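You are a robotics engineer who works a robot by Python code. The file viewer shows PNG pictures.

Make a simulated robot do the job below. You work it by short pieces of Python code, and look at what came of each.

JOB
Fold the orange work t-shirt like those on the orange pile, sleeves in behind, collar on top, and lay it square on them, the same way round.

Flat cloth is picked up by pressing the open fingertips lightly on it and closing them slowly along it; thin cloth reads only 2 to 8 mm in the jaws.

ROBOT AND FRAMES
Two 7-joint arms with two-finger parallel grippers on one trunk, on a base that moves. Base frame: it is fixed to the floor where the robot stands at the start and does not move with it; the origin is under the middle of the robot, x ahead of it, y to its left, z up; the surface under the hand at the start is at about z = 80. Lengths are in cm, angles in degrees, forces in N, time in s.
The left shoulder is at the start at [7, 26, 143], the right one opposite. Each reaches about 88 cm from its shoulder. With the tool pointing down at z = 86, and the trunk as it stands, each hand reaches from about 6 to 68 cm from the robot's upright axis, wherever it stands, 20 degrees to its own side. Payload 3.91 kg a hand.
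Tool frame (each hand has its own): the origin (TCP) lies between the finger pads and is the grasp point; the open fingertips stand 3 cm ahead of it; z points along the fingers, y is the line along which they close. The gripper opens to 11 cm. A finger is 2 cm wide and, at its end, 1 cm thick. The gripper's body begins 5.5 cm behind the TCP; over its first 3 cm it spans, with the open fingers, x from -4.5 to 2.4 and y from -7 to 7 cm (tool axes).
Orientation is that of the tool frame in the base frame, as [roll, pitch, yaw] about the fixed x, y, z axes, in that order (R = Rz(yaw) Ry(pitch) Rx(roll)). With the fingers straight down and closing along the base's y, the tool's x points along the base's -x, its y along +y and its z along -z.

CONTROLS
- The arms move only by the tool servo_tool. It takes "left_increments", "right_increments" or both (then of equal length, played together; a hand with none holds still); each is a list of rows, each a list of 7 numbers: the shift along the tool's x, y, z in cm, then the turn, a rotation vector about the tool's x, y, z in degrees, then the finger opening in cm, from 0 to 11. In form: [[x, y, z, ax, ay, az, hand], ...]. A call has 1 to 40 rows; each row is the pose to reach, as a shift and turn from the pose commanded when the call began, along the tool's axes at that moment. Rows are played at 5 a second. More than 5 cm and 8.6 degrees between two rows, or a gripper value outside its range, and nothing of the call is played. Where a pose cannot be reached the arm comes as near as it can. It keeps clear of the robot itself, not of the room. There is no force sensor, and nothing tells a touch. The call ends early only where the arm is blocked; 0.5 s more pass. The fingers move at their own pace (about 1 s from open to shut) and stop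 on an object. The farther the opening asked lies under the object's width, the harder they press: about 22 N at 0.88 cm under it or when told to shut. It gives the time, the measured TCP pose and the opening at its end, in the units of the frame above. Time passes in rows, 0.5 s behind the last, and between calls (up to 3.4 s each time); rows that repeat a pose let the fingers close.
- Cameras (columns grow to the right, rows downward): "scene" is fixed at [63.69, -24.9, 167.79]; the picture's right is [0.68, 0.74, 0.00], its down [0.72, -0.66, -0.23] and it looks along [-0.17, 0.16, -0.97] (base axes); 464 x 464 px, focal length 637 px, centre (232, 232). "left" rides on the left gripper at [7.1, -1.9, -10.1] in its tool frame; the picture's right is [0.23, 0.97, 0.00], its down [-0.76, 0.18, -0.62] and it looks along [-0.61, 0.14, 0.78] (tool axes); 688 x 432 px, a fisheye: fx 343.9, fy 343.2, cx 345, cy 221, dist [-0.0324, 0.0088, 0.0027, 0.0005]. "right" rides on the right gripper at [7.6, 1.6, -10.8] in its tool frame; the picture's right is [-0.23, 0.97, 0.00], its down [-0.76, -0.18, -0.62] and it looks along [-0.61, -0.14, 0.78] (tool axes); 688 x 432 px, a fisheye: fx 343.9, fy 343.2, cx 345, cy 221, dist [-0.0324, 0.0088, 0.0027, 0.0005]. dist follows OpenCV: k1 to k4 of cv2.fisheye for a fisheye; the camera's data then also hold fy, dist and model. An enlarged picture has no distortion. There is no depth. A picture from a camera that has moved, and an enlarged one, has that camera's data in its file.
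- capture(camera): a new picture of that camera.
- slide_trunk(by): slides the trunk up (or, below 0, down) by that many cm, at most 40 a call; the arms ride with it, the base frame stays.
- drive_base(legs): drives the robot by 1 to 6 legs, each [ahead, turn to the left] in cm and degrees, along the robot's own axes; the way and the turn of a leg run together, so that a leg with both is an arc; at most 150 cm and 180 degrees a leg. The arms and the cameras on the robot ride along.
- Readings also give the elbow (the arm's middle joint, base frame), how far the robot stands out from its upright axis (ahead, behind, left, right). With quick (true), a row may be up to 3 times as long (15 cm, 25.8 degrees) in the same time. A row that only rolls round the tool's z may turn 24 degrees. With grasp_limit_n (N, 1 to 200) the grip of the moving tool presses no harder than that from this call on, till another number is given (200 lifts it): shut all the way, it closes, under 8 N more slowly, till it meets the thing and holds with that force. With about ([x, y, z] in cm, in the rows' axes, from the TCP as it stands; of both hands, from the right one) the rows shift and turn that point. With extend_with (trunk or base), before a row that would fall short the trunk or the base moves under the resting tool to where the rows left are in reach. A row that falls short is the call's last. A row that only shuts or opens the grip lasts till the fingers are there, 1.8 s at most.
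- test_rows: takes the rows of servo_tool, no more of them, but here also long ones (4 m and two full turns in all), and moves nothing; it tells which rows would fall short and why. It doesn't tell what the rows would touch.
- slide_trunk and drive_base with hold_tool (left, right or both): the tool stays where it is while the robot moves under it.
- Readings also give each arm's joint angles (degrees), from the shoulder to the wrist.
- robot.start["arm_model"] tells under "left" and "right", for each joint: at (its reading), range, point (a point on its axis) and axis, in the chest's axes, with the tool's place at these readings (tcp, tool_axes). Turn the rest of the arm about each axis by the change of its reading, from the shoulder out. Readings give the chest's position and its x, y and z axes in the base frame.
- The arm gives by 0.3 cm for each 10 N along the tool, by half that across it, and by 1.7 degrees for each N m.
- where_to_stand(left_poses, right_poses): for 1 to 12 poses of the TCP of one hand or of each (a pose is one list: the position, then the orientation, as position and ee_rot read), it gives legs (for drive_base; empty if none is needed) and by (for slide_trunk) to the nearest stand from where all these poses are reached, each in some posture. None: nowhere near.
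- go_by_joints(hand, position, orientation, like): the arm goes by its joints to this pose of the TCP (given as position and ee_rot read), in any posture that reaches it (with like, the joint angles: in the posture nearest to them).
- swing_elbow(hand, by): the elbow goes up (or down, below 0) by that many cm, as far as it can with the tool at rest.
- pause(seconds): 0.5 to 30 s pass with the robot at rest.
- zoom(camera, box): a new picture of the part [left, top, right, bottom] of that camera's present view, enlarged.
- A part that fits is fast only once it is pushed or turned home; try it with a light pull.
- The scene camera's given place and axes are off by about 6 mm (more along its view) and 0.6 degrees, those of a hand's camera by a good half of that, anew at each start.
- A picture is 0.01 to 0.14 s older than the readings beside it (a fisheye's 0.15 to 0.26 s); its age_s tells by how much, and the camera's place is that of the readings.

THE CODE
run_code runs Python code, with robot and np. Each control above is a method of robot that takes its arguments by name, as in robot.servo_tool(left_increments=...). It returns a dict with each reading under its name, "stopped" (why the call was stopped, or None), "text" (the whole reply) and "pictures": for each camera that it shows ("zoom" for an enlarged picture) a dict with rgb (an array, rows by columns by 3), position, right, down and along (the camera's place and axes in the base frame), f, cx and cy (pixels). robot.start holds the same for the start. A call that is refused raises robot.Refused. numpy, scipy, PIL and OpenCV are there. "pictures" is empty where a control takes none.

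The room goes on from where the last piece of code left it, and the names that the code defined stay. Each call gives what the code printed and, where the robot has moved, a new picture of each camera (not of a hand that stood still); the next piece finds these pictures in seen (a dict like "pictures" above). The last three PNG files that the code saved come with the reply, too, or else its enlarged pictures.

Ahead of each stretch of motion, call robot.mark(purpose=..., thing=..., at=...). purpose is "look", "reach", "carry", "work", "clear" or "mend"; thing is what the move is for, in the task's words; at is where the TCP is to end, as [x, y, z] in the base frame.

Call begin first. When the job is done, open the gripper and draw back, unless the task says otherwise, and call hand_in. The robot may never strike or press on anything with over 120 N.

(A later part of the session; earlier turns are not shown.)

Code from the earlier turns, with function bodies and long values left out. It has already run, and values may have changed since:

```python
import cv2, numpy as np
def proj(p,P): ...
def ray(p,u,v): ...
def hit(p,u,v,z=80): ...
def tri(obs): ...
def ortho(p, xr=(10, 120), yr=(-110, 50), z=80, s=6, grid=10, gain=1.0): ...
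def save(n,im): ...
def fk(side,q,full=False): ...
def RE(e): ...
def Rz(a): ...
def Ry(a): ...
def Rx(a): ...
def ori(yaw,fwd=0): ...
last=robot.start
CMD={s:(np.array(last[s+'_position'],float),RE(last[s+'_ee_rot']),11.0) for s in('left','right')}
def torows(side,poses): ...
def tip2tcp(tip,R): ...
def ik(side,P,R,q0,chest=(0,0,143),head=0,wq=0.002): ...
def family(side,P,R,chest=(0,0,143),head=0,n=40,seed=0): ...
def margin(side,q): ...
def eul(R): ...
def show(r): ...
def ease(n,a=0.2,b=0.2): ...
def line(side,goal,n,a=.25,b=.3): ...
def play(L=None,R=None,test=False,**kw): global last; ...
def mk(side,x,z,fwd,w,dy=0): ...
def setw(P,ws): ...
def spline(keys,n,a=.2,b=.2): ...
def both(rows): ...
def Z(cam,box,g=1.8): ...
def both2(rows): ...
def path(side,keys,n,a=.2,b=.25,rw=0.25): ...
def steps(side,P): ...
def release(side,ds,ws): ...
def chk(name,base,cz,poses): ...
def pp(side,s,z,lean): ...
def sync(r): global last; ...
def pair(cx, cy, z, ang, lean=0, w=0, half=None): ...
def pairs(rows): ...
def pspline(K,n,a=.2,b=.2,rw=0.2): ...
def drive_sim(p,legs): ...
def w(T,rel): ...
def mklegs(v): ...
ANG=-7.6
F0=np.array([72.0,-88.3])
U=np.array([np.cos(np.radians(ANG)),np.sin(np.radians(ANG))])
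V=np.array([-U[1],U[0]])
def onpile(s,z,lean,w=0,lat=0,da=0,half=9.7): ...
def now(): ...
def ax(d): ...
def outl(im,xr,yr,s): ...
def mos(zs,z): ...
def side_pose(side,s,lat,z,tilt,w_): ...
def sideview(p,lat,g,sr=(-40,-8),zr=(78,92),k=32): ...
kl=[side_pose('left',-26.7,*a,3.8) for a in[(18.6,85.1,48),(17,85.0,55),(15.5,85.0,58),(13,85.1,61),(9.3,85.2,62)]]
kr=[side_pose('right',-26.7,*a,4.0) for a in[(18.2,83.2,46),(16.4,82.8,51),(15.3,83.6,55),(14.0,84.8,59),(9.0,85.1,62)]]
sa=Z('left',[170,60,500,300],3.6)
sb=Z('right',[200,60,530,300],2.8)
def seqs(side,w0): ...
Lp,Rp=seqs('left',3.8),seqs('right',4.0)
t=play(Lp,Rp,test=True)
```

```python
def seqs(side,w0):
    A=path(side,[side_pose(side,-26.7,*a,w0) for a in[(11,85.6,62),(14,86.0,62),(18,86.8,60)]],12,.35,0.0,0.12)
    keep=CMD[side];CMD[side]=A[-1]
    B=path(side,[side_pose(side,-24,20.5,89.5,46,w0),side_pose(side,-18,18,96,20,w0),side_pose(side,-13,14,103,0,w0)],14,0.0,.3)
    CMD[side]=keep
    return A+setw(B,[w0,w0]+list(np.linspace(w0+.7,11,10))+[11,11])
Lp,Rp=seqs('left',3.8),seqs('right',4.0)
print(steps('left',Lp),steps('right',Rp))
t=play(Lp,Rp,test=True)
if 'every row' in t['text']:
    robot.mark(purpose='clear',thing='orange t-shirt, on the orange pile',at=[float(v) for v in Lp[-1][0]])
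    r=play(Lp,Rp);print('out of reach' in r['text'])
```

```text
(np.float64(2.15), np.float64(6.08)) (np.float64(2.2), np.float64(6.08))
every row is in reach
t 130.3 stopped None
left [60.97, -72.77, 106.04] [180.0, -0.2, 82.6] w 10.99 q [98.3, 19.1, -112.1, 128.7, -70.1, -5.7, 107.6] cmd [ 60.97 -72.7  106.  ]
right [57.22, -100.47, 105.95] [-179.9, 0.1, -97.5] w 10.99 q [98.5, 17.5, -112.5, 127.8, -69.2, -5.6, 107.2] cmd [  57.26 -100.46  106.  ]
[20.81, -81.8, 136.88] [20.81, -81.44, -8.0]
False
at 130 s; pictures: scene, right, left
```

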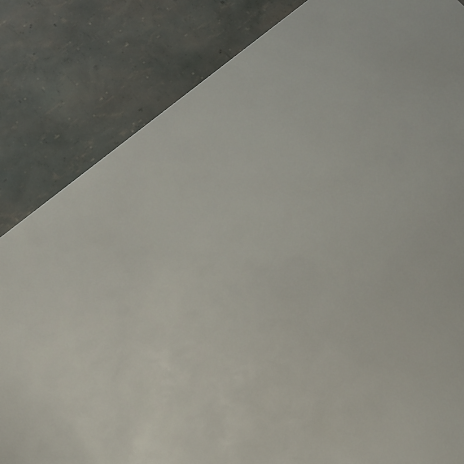

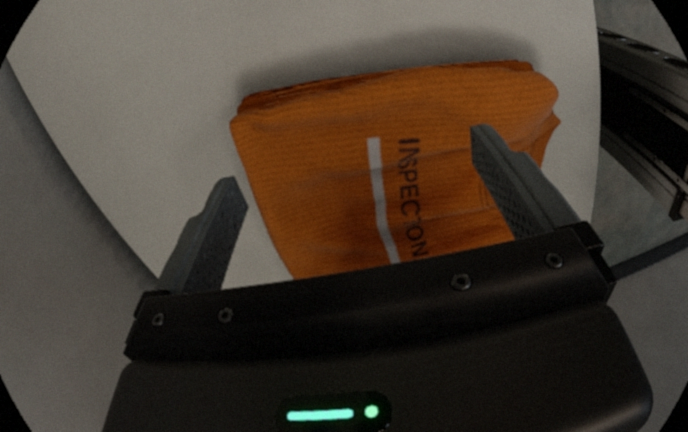

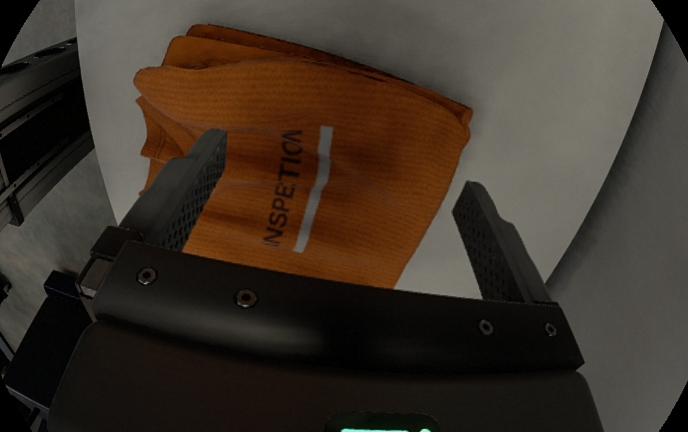

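```python
S16=dict(seen)
pa=Z('right',[340,40,580,270],2.0);pb=Z('left',[110,10,370,270],2.6)
save('a.png',np.hstack([pa['im'],pb['im']]))
save('c.png',np.hstack([outl(ortho(p,xr=(28,80),yr=(-110,-62),z=86.3,s=14,grid=5,gain=g),(28,80),(-110,-62),14) for p,g in((S16['right'],1.9),(S16['left'],2.4))]))
Rr,Ll=S16['right'],S16['left']
for n,a,b in[('tipR',(560,121),(138,194)),('barR',(373,138),(299,251))]: print(n,tri([(Rr,*a),(Ll,*b)]))
```

```text
tipR (array([ 35.62462166, -88.77773674,  84.13242551]), [array([-0.3, -0.1]), array([-0.3,  0.1])])
barR (array([ 57.21769071, -93.95086922,  86.2885671 ]), [array([-1.4,  0.3]), array([-1.1, -0.2])])
at 130 s; pictures: a.png, c.png
```

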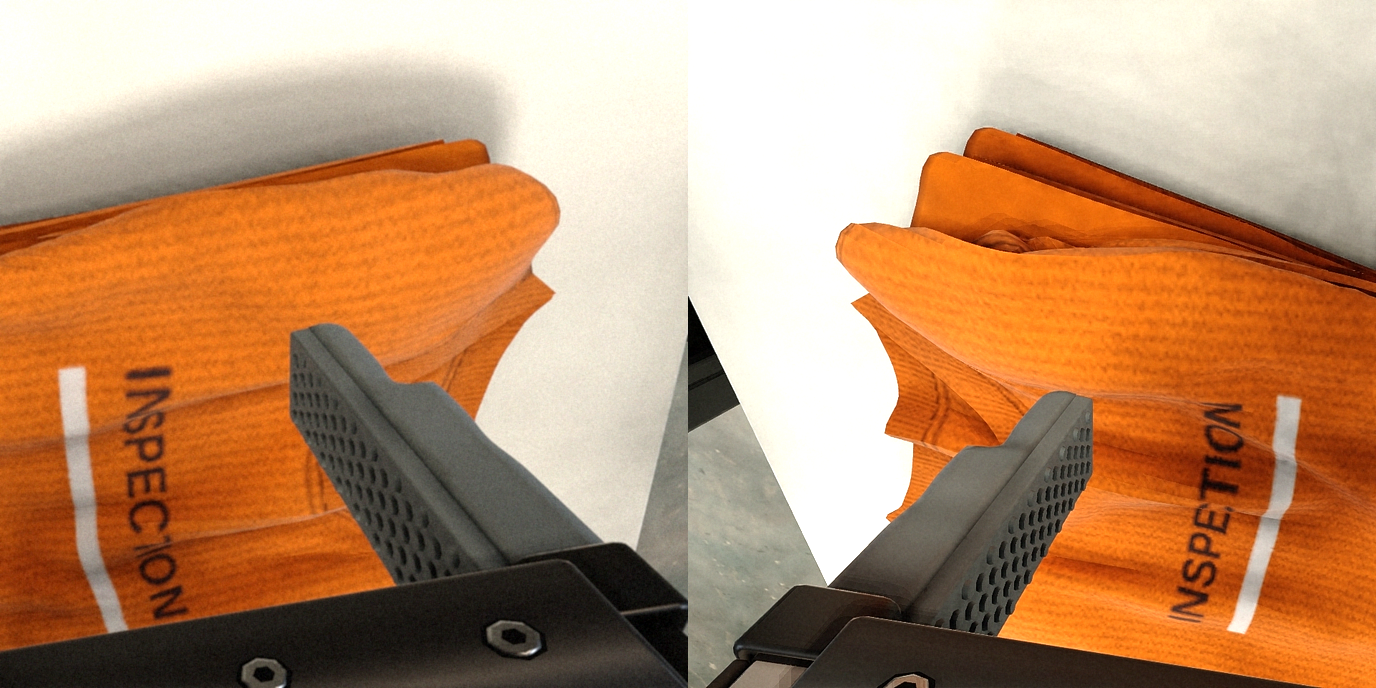

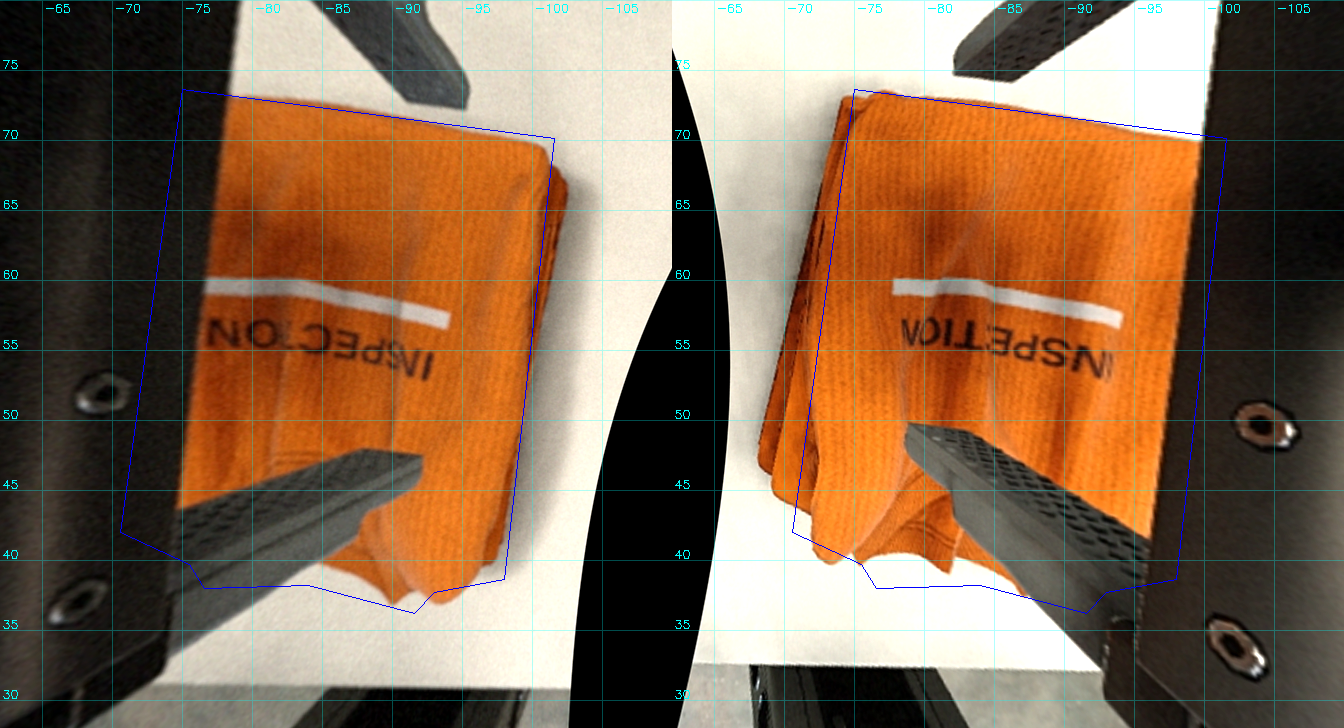

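```python
def stroke(side,l0,l1):
    A=path(side,[side_pose(side,-21,8.5,95,16,6),side_pose(side,-25.5,l0+.3,89.3,24,6),side_pose(side,-26,l0,86.8,25,6)],13,.2,.3,0.12)
    A=setw(A,list(np.linspace(10.3,6,7))+[6]*6)
    keep=CMD[side];CMD[side]=A[-1]
    B=path(side,[side_pose(side,-26,l0+1.5,86.3,25,6),side_pose(side,-26,l1,86.2,25,6)],12,.25,.25,0.12)
    CMD[side]=keep;return A+B
Lp,Rp=stroke('left',5.8,12.0),stroke('right',4.2,11.8)
print(steps('left',Lp),steps('right',Rp))
t=play(Lp,Rp,test=True)
if 'every row' in t['text']:
    robot.mark(purpose='mend',thing='orange t-shirt, smooth the top layer',at=[float(v) for v in Lp[-1][0]])
    r=play(Lp,Rp);print('out of reach' in r['text'])
```

```text
(np.float64(2.19), np.float64(2.88)) (np.float64(2.29), np.float64(2.99))
every row is in reach
t 135.6 stopped None
left [47.95, -71.77, 88.95] [180.0, 25.0, 82.2] w 5.98 q [55.7, 40.3, -113.0, 127.8, -34.4, -39.8, 59.9] cmd [ 47.98 -71.71  88.92]
right [44.45, -97.82, 88.93] [179.9, 25.0, -97.7] w 5.95 q [57.5, 37.7, -115.0, 127.3, -33.9, -39.8, 61.9] cmd [ 44.5  -97.81  88.92]
[20.78, -81.78, 137.04] [20.81, -81.44, -8.0]
False
at 136 s; pictures: scene, right, left
```

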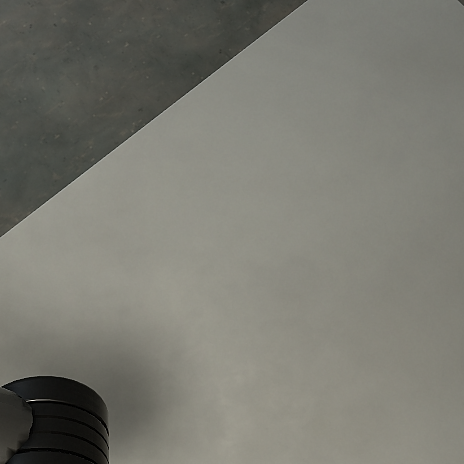

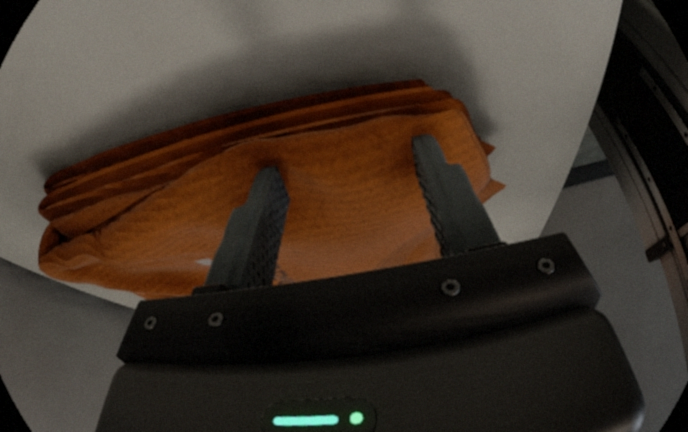

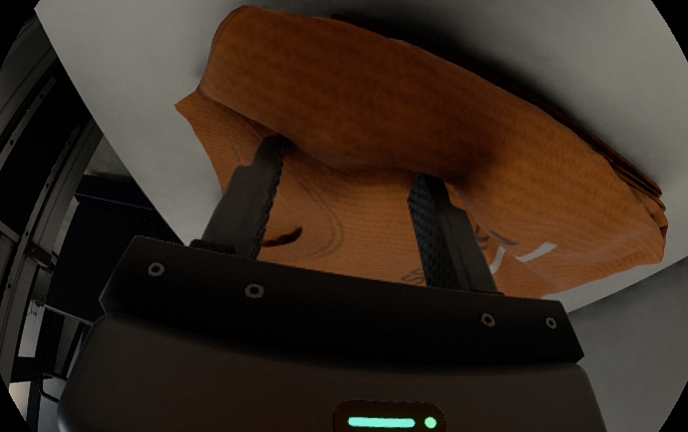

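```python
S17=dict(seen)
sa=Z('left',[160,0,520,300],3.2);sb=Z('right',[200,50,530,300],2.4)
save('b.png',np.hstack([sa['im'][::-1,::-1],sb['im'][::-1,::-1]]))
def sl(P): return np.round([(P[:2]-F0)@U,(P[:2]-F0)@V,P[2]],1).tolist()
Rr,Ll=S17['right'],S17['left']
print(sl(Ll['position']),sl(Rr['position']))
for z in(82,83,84,85,86,87): print(z,'Ltip',sl(hit(Ll,175,106,z)),'Lcorner',sl(hit(Ll,243,7,z)),'Ledge',sl(hit(Ll,400,42,z)),'Rtip',sl(hit(Rr,506,187,z)),'Redge',sl(hit(Rr,400,113,z)),sl(hit(Rr,250,140,z)),sl(hit(Rr,455,110,z)))
save('c.png',np.hstack([outl(ortho(p,xr=(28,80),yr=(-110,-62),z=84.5,s=14,grid=5,gain=g),(28,80),(-110,-62),14) for p,g in((Rr,1.9),(Ll,2.4))]))
```

```text
[-28.0, 24.2, 95.2] [-27.8, -24.6, 95.3]
82 Ltip [-36.7, 9.4, 82.0] Lcorner [-32.2, 16.6, 82.0] Ledge [-25.2, 16.3, 82.0] Rtip [-37.9, 0.5, 82.0] Redge [-29.3, -10.5, 82.0] [-20.6, -11.0, 82.0] [-32.5, -10.0, 82.0]
83 Ltip [-36.0, 10.5, 83.0] Lcorner [-31.9, 17.2, 83.0] Ledge [-25.4, 16.9, 83.0] Rtip [-37.1, -1.4, 83.0] Redge [-29.2, -11.5, 83.0] [-21.2, -12.1, 83.0] [-32.2, -11.1, 83.0]
84 Ltip [-35.4, 11.6, 84.0] Lcorner [-31.6, 17.7, 84.0] Ledge [-25.6, 17.5, 84.0] Rtip [-36.4, -3.3, 84.0] Redge [-29.1, -12.6, 84.0] [-21.7, -13.1, 84.0] [-31.8, -12.2, 84.0]
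85 Ltip [-34.7, 12.7, 85.0] Lcorner [-31.3, 18.3, 85.0] Ledge [-25.8, 18.1, 85.0] Rtip [-35.6, -5.2, 85.0] Redge [-29.0, -13.7, 85.0] [-22.3, -14.1, 85.0] [-31.5, -13.3, 85.0]
86 Ltip [-34.0, 13.9, 86.0] Lcorner [-30.9, 18.9, 86.0] Ledge [-26.1, 18.7, 86.0] Rtip [-34.8, -7.1, 86.0] Redge [-28.9, -14.7, 86.0] [-22.8, -15.1, 86.0] [-31.1, -14.4, 86.0]
87 Ltip [-33.4, 15.0, 87.0] Lcorner [-30.6, 19.5, 87.0] Ledge [-26.3, 19.3, 87.0] Rtip [-34.1, -9.0, 87.0] Redge [-28.8, -15.8, 87.0] [-23.3, -16.1, 87.0] [-30.8, -15.5, 87.0]
at 137 s; pictures: b.png, c.png
```

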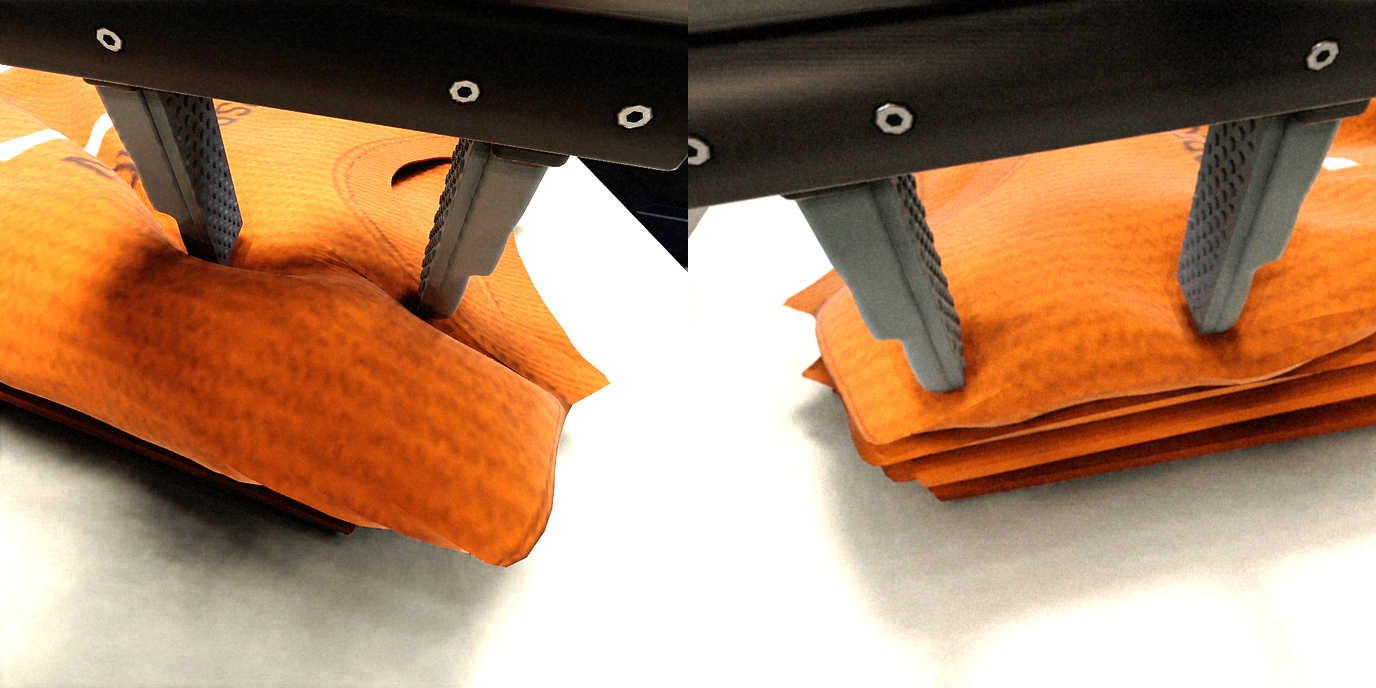

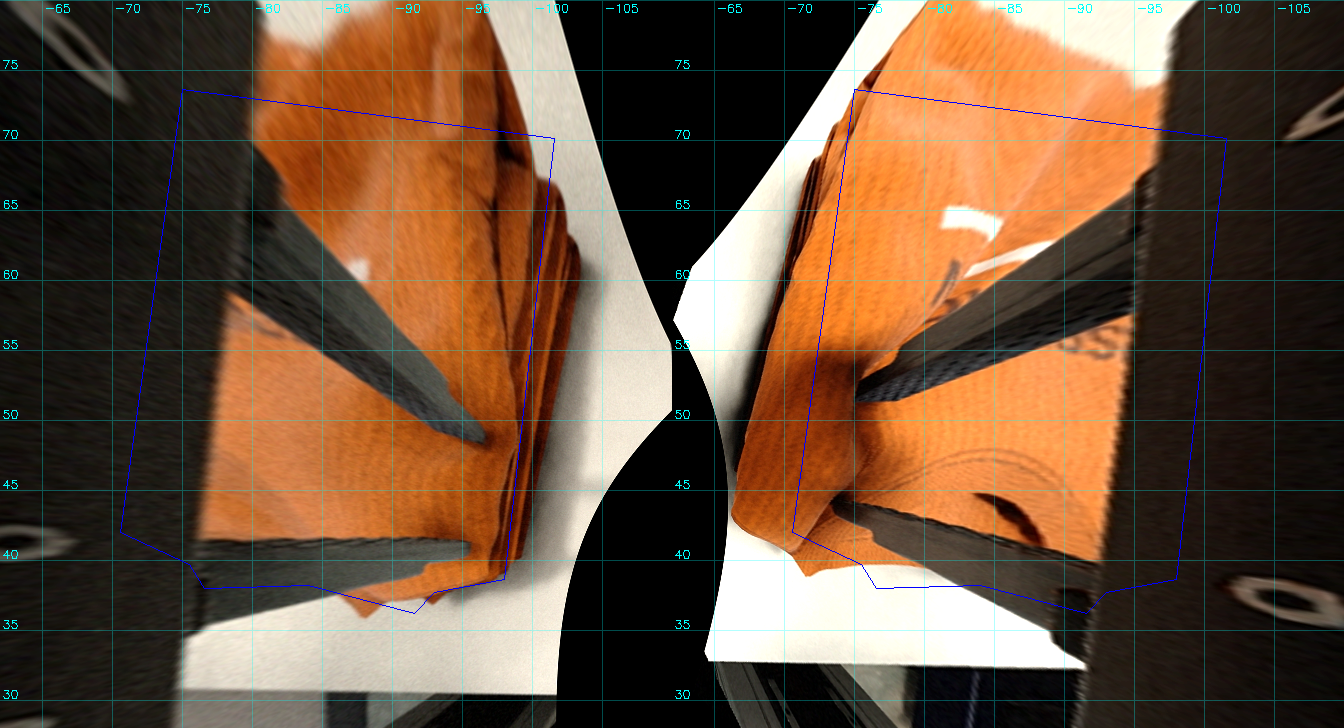

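```python
Lp=path('left',[side_pose('left',-26,11.7,85.65,25,6),side_pose('left',-26,10.8,85.55,25,6),side_pose('left',-26,8.3,85.55,25,6)],10,.25,.25,0.12)
Rp=path('right',[side_pose('right',-26,11.9,85.7,25,6),side_pose('right',-26,12.6,85.55,25,6),side_pose('right',-26,14.6,85.45,25,6)],10,.25,.25,0.12)
t=play(Lp,Rp,test=True)
if 'every row' in t['text']:
    robot.mark(purpose='mend',thing='orange t-shirt, bring the collar back to the middle',at=[float(v) for v in Lp[-1][0]])
    r=play(Lp,Rp);print('out of reach' in r['text'])
```

```text
every row is in reach
t 139.1 stopped None
left [47.49, -75.35, 88.33] [180.0, 25.0, 82.3] w 5.98 q [55.8, 33.2, -113.3, 125.5, -36.1, -42.0, 65.5] cmd [ 47.49 -75.38  88.27]
right [44.07, -100.61, 88.22] [179.9, 25.0, -97.7] w 5.95 q [56.1, 43.1, -114.8, 126.7, -31.1, -37.2, 55.2] cmd [  44.13 -100.59   88.17]
[20.79, -81.75, 137.03] [20.81, -81.44, -8.0]
False
at 139 s; pictures: scene, right, left
```

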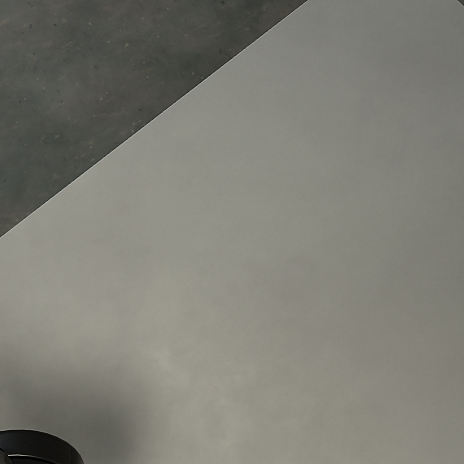

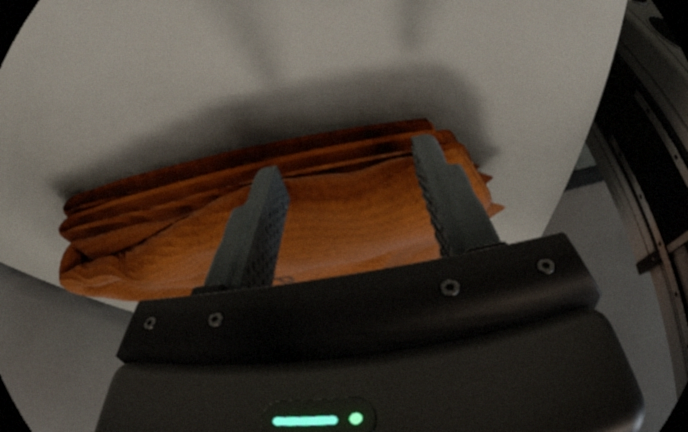

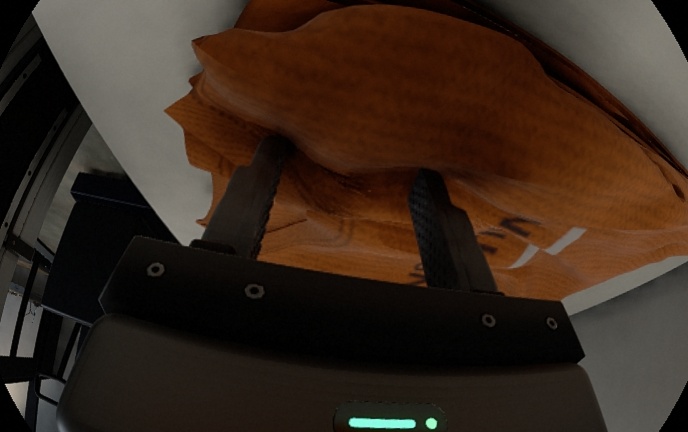

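```python
S18=dict(seen);Rr,Ll=S18['right'],S18['left']
sa=Z('left',[140,0,460,300],3.2);sb=Z('right',[220,80,530,300],2.4)
save('b.png',np.hstack([sa['im'][::-1,::-1],sb['im'][::-1,::-1]]))
print(sl(Ll['position']),sl(Rr['position']))
for z in(83,84,85,86,87,88): print(z,'Ltip',sl(hit(Ll,164,110,z)),'Lcorner',sl(hit(Ll,192,41,z)),'Ledge',sl(hit(Ll,380,5,z)),'Rtip',sl(hit(Rr,505,207,z)),sl(hit(Ll,195,221,z)),'Redge',sl(hit(Rr,380,163,z)))
save('c.png',np.hstack([outl(ortho(p,xr=(28,80),yr=(-110,-62),z=84.8,s=14,grid=5,gain=g),(28,80),(-110,-62),14) for p,g in((Rr,1.9),(Ll,2.4))]))
```

```text
[-28.0, 20.5, 94.6] [-27.9, -27.4, 94.6]
83 Ltip [-36.4, 7.1, 83.0] Lcorner [-34.0, 11.9, 83.0] Ledge [-26.7, 15.0, 83.0] Rtip [-37.3, -2.1, 83.0] [-37.0, -7.2, 83.0] Redge [-27.7, -11.3, 83.0]
84 Ltip [-35.6, 8.3, 84.0] Lcorner [-33.5, 12.7, 84.0] Ledge [-26.8, 15.5, 84.0] Rtip [-36.5, -4.3, 84.0] [-36.3, -4.8, 84.0] Redge [-27.7, -12.7, 84.0]
85 Ltip [-34.9, 9.4, 85.0] Lcorner [-33.0, 13.4, 85.0] Ledge [-26.9, 16.0, 85.0] Rtip [-35.7, -6.5, 85.0] [-35.5, -2.4, 85.0] Redge [-27.7, -14.1, 85.0]
86 Ltip [-34.2, 10.6, 86.0] Lcorner [-32.5, 14.2, 86.0] Ledge [-27.1, 16.4, 86.0] Rtip [-34.8, -8.7, 86.0] [-34.7, 0.0, 86.0] Redge [-27.7, -15.4, 86.0]
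87 Ltip [-33.5, 11.8, 87.0] Lcorner [-31.9, 14.9, 87.0] Ledge [-27.2, 16.9, 87.0] Rtip [-34.0, -10.9, 87.0] [-33.9, 2.4, 87.0] Redge [-27.7, -16.8, 87.0]
88 Ltip [-32.8, 12.9, 88.0] Lcorner [-31.4, 15.7, 88.0] Ledge [-27.3, 17.4, 88.0] Rtip [-33.2, -13.0, 88.0] [-33.1, 4.8, 88.0] Redge [-27.8, -18.2, 88.0]
at 139 s; pictures: b.png, c.png
```

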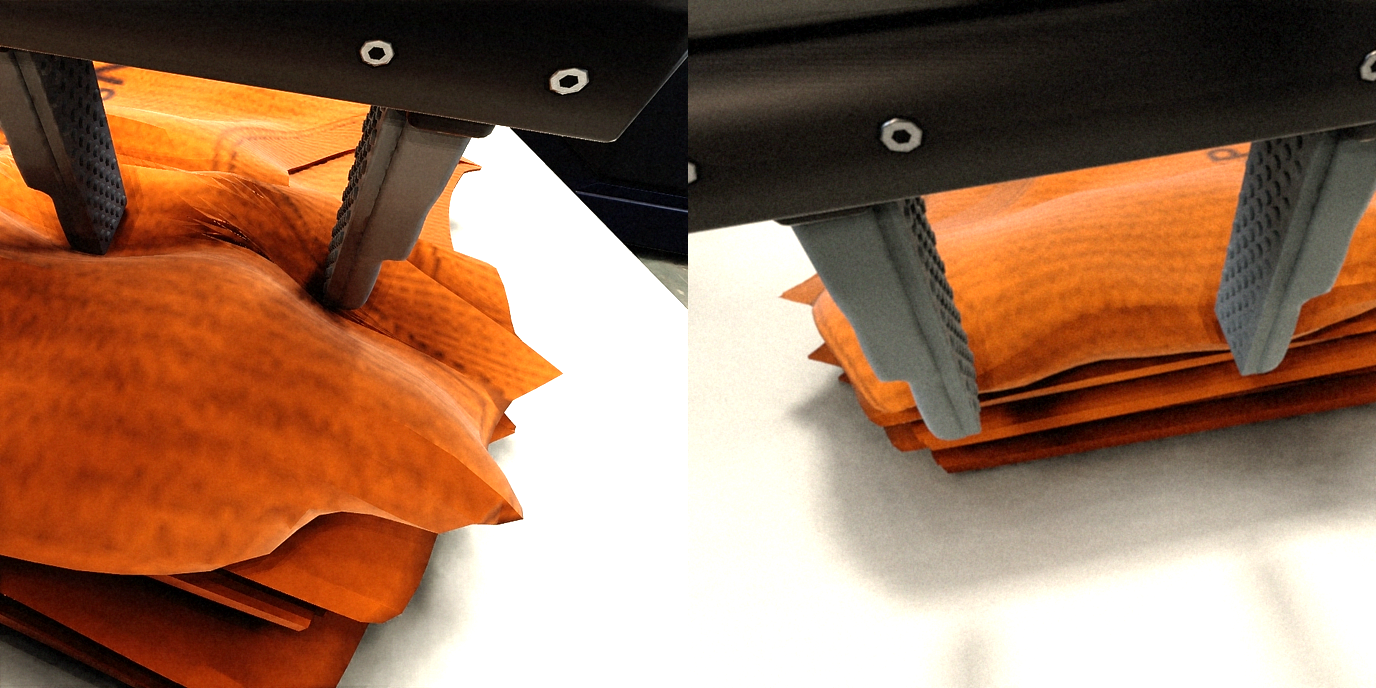

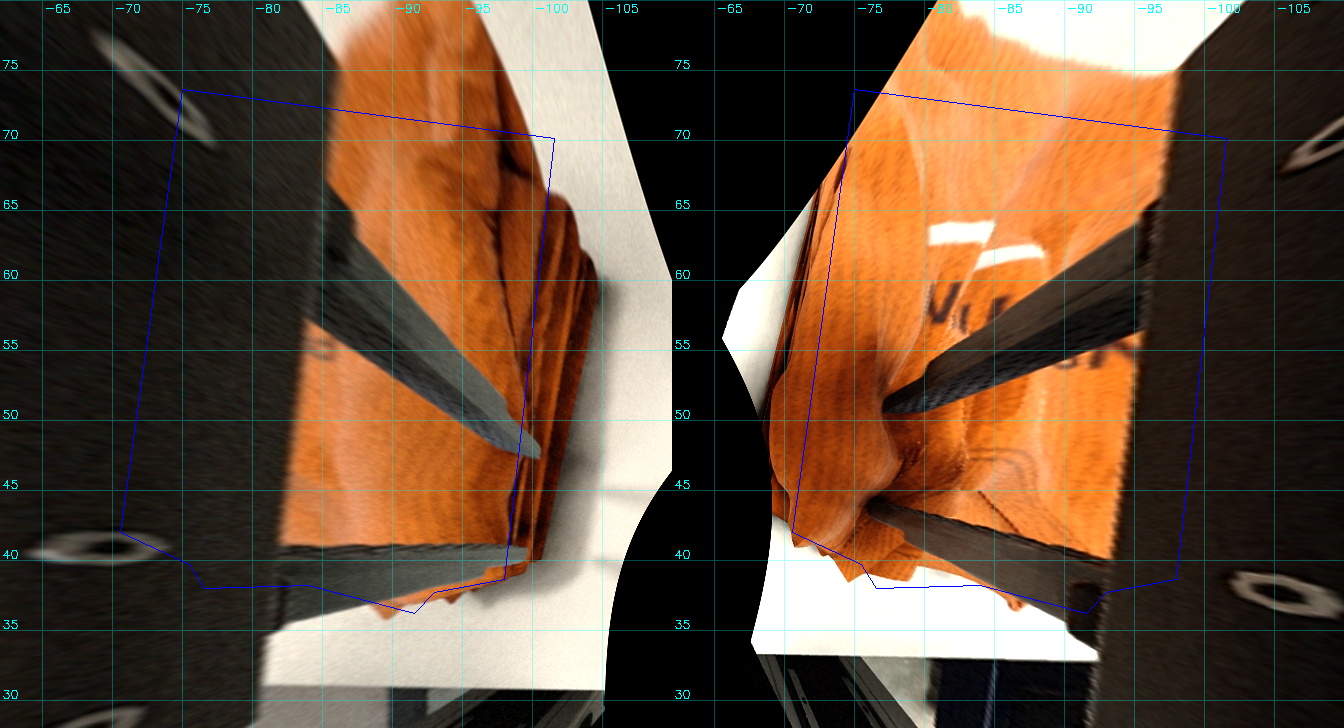

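```python
def side_pose2(side,s,lat,z,tilt,w_,lean=0):
    sg=1 if side=='left' else -1
    R=Rz(ANG)@Ry(-lean)@Rx(-sg*tilt)@ori(90*sg);c=F0+s*U+sg*lat*V
    return (tip2tcp([c[0],c[1],z],R),R,w_)
def corners(side):
    p=np.array(last[side+'_position']);R=RE(last[side+'_ee_rot']);w_=last[side+'_width']
    return [sl(min([p+R@[a,sg*(w_/2+b),3] for a in(-1,1) for b in(0,1)],key=lambda q:q[2])) for sg in(-1,1)]
Rp=path('right',[side_pose2('right',-26.2,14.6,87.5,24,6,2),side_pose2('right',-26.8,10,89.8,20,6,8),side_pose2('right',-27.5,5.6,88.3,16,6,14),side_pose2('right',-27.5,5.0,85.3,15,6,15)],14,.2,.35,0.12)
print(steps('right',Rp))
t=play(R=Rp+[side_pose2('right',-27.5,7.7,84.9,15,6,15)],test=True)
if 'every row' in t['text']:
    robot.mark(purpose='mend',thing='orange t-shirt, draw the slack out of the collar',at=[float(v) for v in Rp[-1][0]])
    r=play(R=Rp);print('out of reach' in r['text'],corners('right'))
```

```text
(np.float64(1.65), np.float64(2.35))
every row is in reach
t 142.4 stopped None
left [47.46, -75.38, 88.31] [-180.0, 24.9, 82.3] w 5.98 q [55.7, 33.2, -113.2, 125.4, -36.0, -42.0, 65.3] cmd [ 47.49 -75.38  88.27]
right [43.21, -90.32, 88.4] [-164.8, 14.4, -93.6] w 5.88 q [65.1, -4.2, -133.4, 126.5, -67.8, -64.7, 127.7] cmd [ 43.23 -90.29  88.1 ]
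[20.77, -81.81, 137.05] [20.81, -81.44, -8.0]
False [[-24.6, -6.0, 86.1], [-31.3, -6.0, 84.3]]
at 142 s; pictures: scene, right
```

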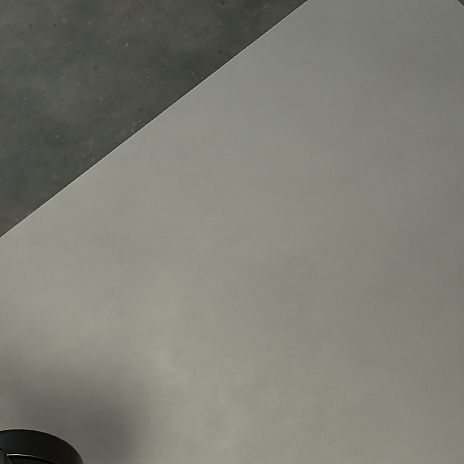

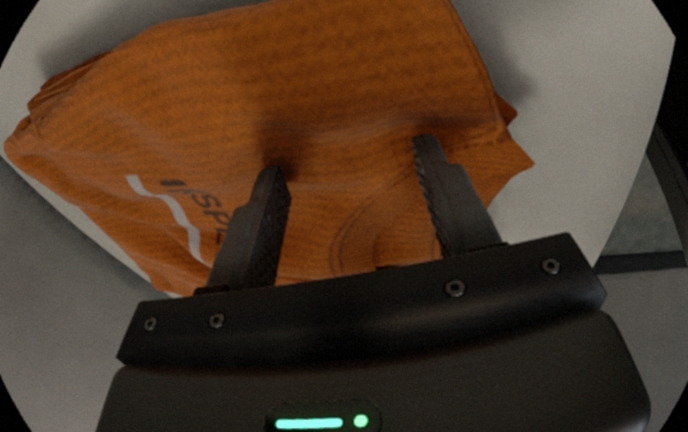

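```python
Rp=path('right',[side_pose2('right',-27.5,5.15,85.48,15,6,15),side_pose2('right',-27.5,7.5,85.5,15,6,15)],8,.4,.3,0.12)
r=play(R=Rp);print('out of reach' in r['text'],corners('right'))
Ll=robot.capture(camera='left')['pictures']['left'];Rr=robot.capture(camera='right')['pictures']['right']
save('c.png',np.hstack([outl(ortho(p,xr=(28,80),yr=(-110,-62),z=84.8,s=14,grid=5,gain=g),(28,80),(-110,-62),14) for p,g in((Rr,1.9),(Ll,2.4))]))
save('b.png',np.hstack([np.clip(Ll['rgb']*2.6,0,255).astype(np.uint8)[::-1,::-1],np.clip(Rr['rgb']*2.,0,255).astype(np.uint8)[::-1,::-1]]))
```

```text
t 144.2 stopped None
left [47.47, -75.34, 88.3] [180.0, 25.0, 82.3] w 5.98 q [55.8, 33.2, -113.2, 125.5, -36.1, -42.0, 65.5] cmd [ 47.49 -75.38  88.27]
right [42.83, -92.6, 88.44] [-164.6, 14.7, -93.7] w 5.92 q [62.7, 2.7, -131.0, 128.9, -68.1, -68.0, 121.9] cmd [ 42.9  -92.77  88.3 ]
[20.79, -81.7, 137.0] [20.81, -81.44, -8.0]
False [[-24.7, -8.3, 86.1], [-31.4, -8.3, 84.4]]
at 145 s; pictures: scene, right, c.png, b.png
```

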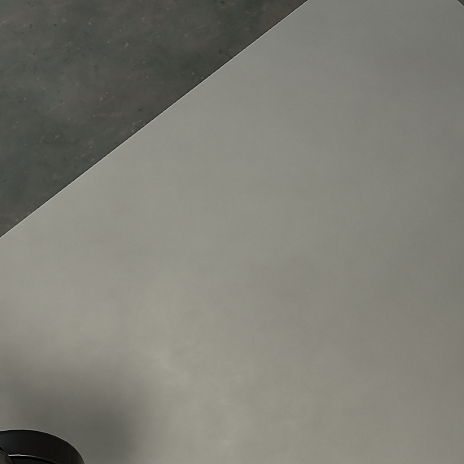

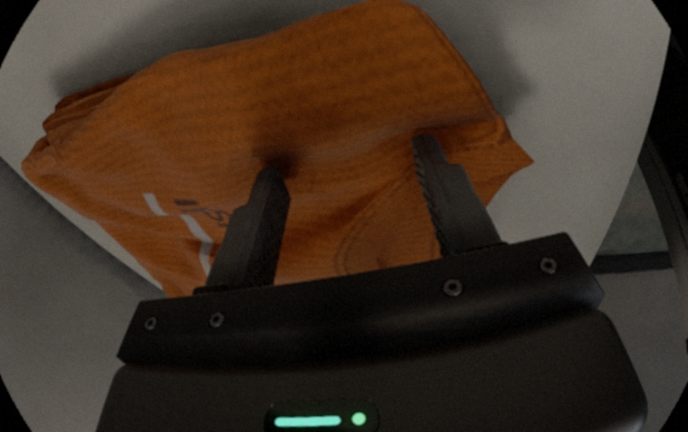

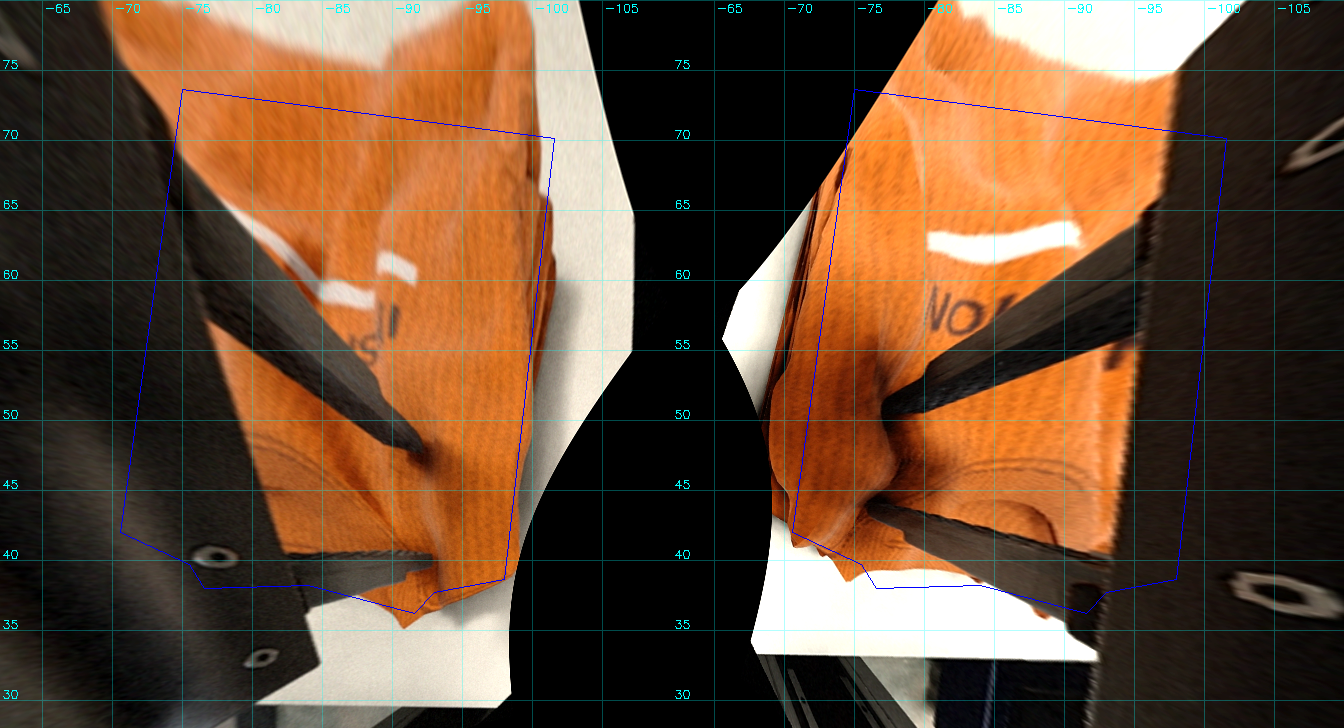

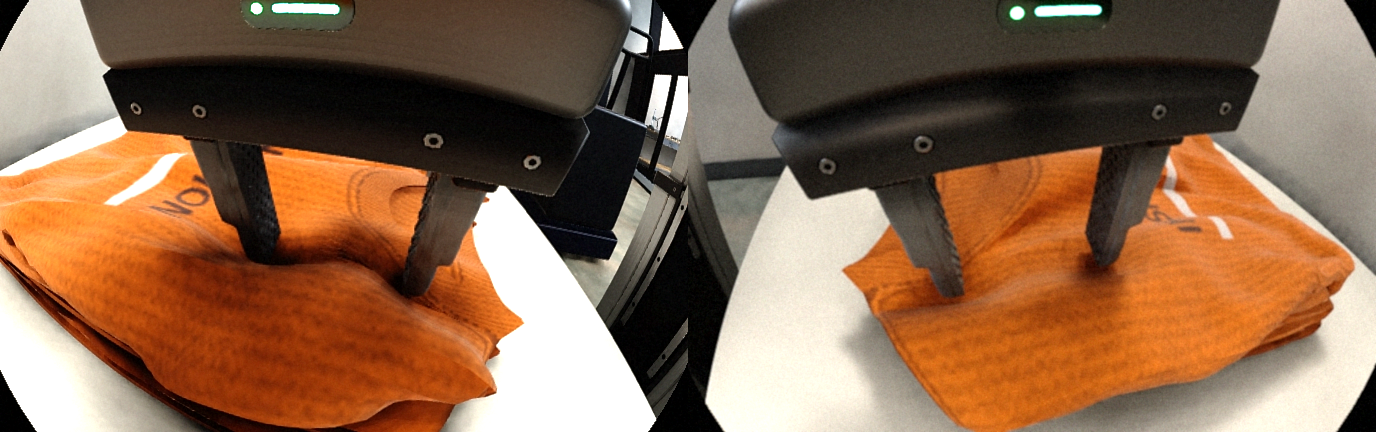

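```python
Lp=path('left',[side_pose('left',-26,8.0,88,24,6),side_pose('left',-24.5,8.6,92,19,6),side_pose('left',-17,12,99,6,6),side_pose('left',-12,14,104,0,6)],16,.3,.3,0.12)
Rp=path('right',[side_pose2('right',-27.5,7.5,88,15,6,13),side_pose2('right',-25.5,8.3,92,13,6,8),side_pose2('right',-17,12,99,4,6,1),side_pose2('right',-12,14,104,0,6,0)],16,.3,.3,0.12)
print(steps('left',Lp),steps('right',Rp))
t=play(Lp,Rp,test=True)
if 'every row' in t['text']:
    robot.mark(purpose='clear',thing='orange t-shirt, on the orange pile',at=[float(v) for v in Lp[-1][0]])
    r=play(Lp,Rp);print('out of reach' in r['text'])
```

```text
(np.float64(2.07), np.float64(2.58)) (np.float64(2.18), np.float64(2.51))
every row is in reach
t 148.3 stopped None
left [61.93, -72.8, 107.03] [179.9, 0.0, 82.5] w 5.98 q [99.3, 19.8, -111.9, 127.4, -69.8, -4.2, 105.7] cmd [ 61.96 -72.84 107.  ]
right [58.24, -100.61, 107.03] [-179.8, 0.3, -97.6] w 5.95 q [101.1, 17.5, -114.3, 126.4, -66.7, -3.7, 105.5] cmd [  58.25 -100.59  107.  ]
[20.81, -81.74, 137.18] [20.81, -81.44, -8.0]
False
at 148 s; pictures: scene, right, left
```

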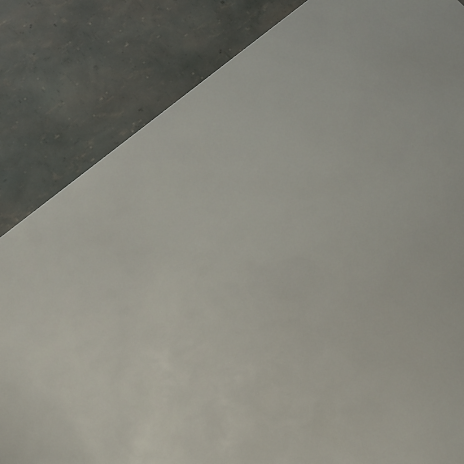

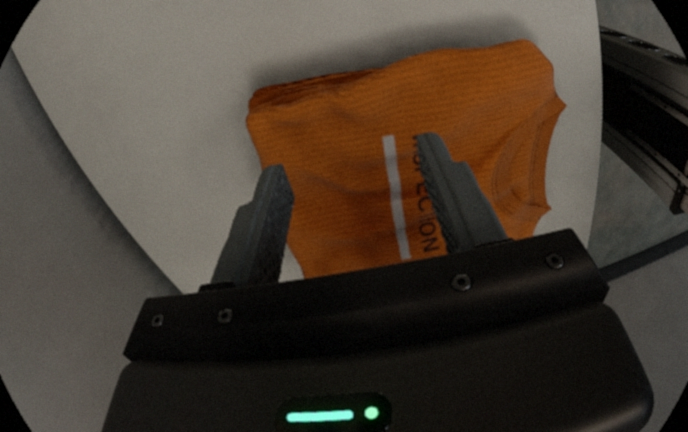

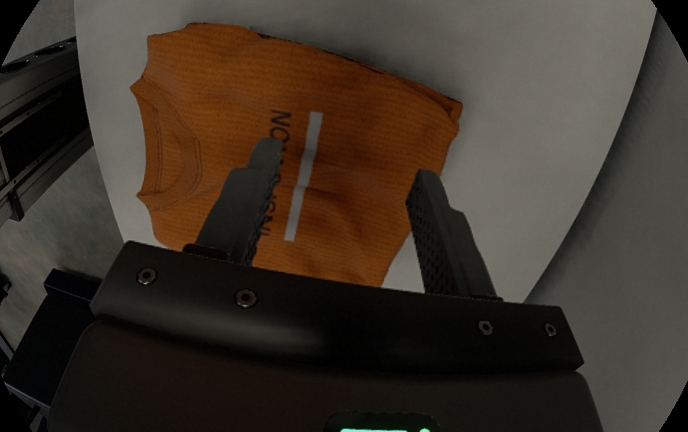

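```python
S19=dict(seen);Rr,Ll=S19['right'],S19['left']
pa=Z('right',[350,20,585,270],2.0);pb=Z('left',[115,10,360,260],2.6)
save('a.png',np.hstack([pa['im'],pb['im']]))
save('c.png',np.hstack([outl(ortho(p,xr=(28,80),yr=(-110,-62),z=85.8,s=14,grid=5,gain=g),(28,80),(-110,-62),14) for p,g in((Rr,1.9),(Ll,2.4))]))
for n,a,b in[('tipR',(566,105),(136,194)),('tipL',(551,209),(129,89)),('barR',(388,136),(289,240)),('barL',(405,259),(316,113))]: print(n,sl(tri([(Rr,*a),(Ll,*b)])[0]))
print('left edge',[sl(hit(Ll,*uv,86)) for uv in[(148,37),(185,29),(235,26),(270,36),(330,54),(400,82),(457,120)]])
print('right edge',[sl(hit(Rr,*uv,85.5)) for uv in[(528,41),(480,48),(440,50),(380,68),(310,98),(246,120)]])
```

```text
tipR [-36.4, -6.5, 83.8]
tipL [-35.6, 8.6, 84.3]
barR [-14.3, -7.0, 86.4]
barL [-14.0, 9.8, 87.2]
left edge [[-32.0, 15.0, 86.0], [-27.9, 16.0, 86.0], [-22.9, 16.7, 86.0], [-19.5, 16.1, 86.0], [-13.9, 15.4, 86.0], [-7.0, 14.3, 86.0], [-0.3, 12.2, 86.0]]
right edge [[-30.5, -14.9, 85.5], [-25.1, -14.4, 85.5], [-21.0, -14.7, 85.5], [-15.0, -13.8, 85.5], [-7.8, -12.3, 85.5], [-0.8, -11.8, 85.5]]
at 148 s; pictures: a.png, c.png
```

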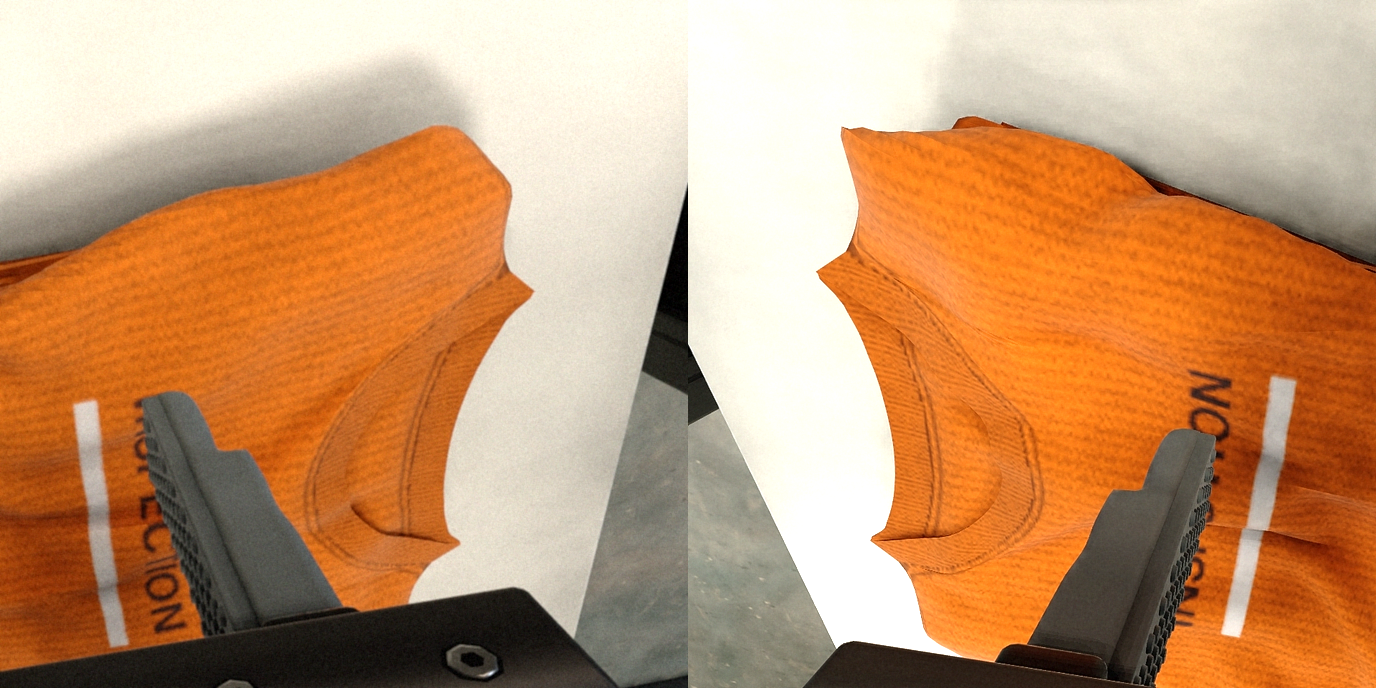

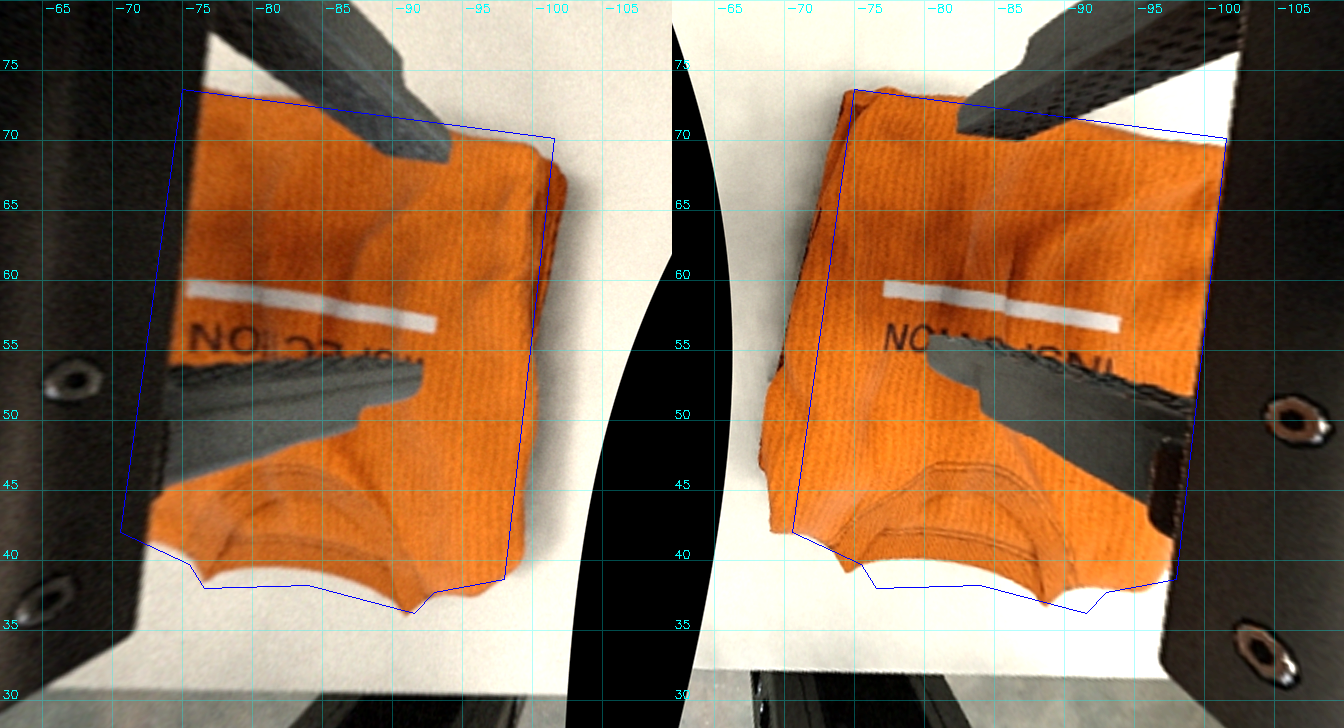

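```python
robot.mark(purpose='clear',thing='orange t-shirt, finished on the orange pile',at=[37,-69.5,112])
Lp=setw(line('left',side_pose('left',-12,14,109,0,11),5),np.linspace(7,11,5));Rp=setw(line('right',side_pose('right',-12,14,109,0,11),5),np.linspace(7,11,5))
t=play(Lp,Rp,test=True)
if 'every row' in t['text']:
    r=play(Lp,Rp)
    r=robot.drive_base(legs=[[-25,0]]);sync(r);show(r)
    Ll=robot.capture(camera='left')['pictures']['left'];Rr=robot.capture(camera='right')['pictures']['right']
    pa=Z('right',[110,20,420,300],1.8);pb=Z('left',[270,20,580,300],2.4)
    save('a.png',np.hstack([pa['im'],pb['im']]))
    save('c.png',np.hstack([outl(ortho(p,xr=(28,80),yr=(-110,-62),z=85.8,s=14,grid=5,gain=g),(28,80),(-110,-62),14) for p,g in((Rr,1.8),(Ll,2.4))]))
```

```text
every row is in reach
t 149.8 stopped None
left [61.97, -72.87, 112.04] [179.8, 0.1, 82.5] w 10.99 q [106.4, 20.7, -108.7, 130.2, -70.4, 3.5, 108.2] cmd [ 61.96 -72.84 112.  ]
right [58.22, -100.62, 112.0] [180.0, 0.1, -97.6] w 10.99 q [107.5, 18.7, -110.2, 129.0, -68.4, 4.0, 107.8] cmd [  58.25 -100.59  112.  ]
[20.78, -81.77, 136.96] [20.81, -81.44, -8.0]
t 151.8 stopped None
left [37.64, -69.4, 111.89] [-180.0, 0.1, 82.7] w 10.99 q [106.4, 20.6, -108.7, 130.3, -70.4, 3.5, 108.3] cmd [ 37.64 -69.4  111.89]
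right [34.05, -97.15, 111.85] [179.8, 0.1, -97.4] w 10.99 q [107.5, 18.6, -110.2, 129.0, -68.4, 4.0, 107.8] cmd [ 34.05 -97.15 111.85]
[-3.37, -78.42, 136.96] [-3.75, -78.1, -7.5]
at 152 s; pictures: scene, right, left, a.png, c.png
```

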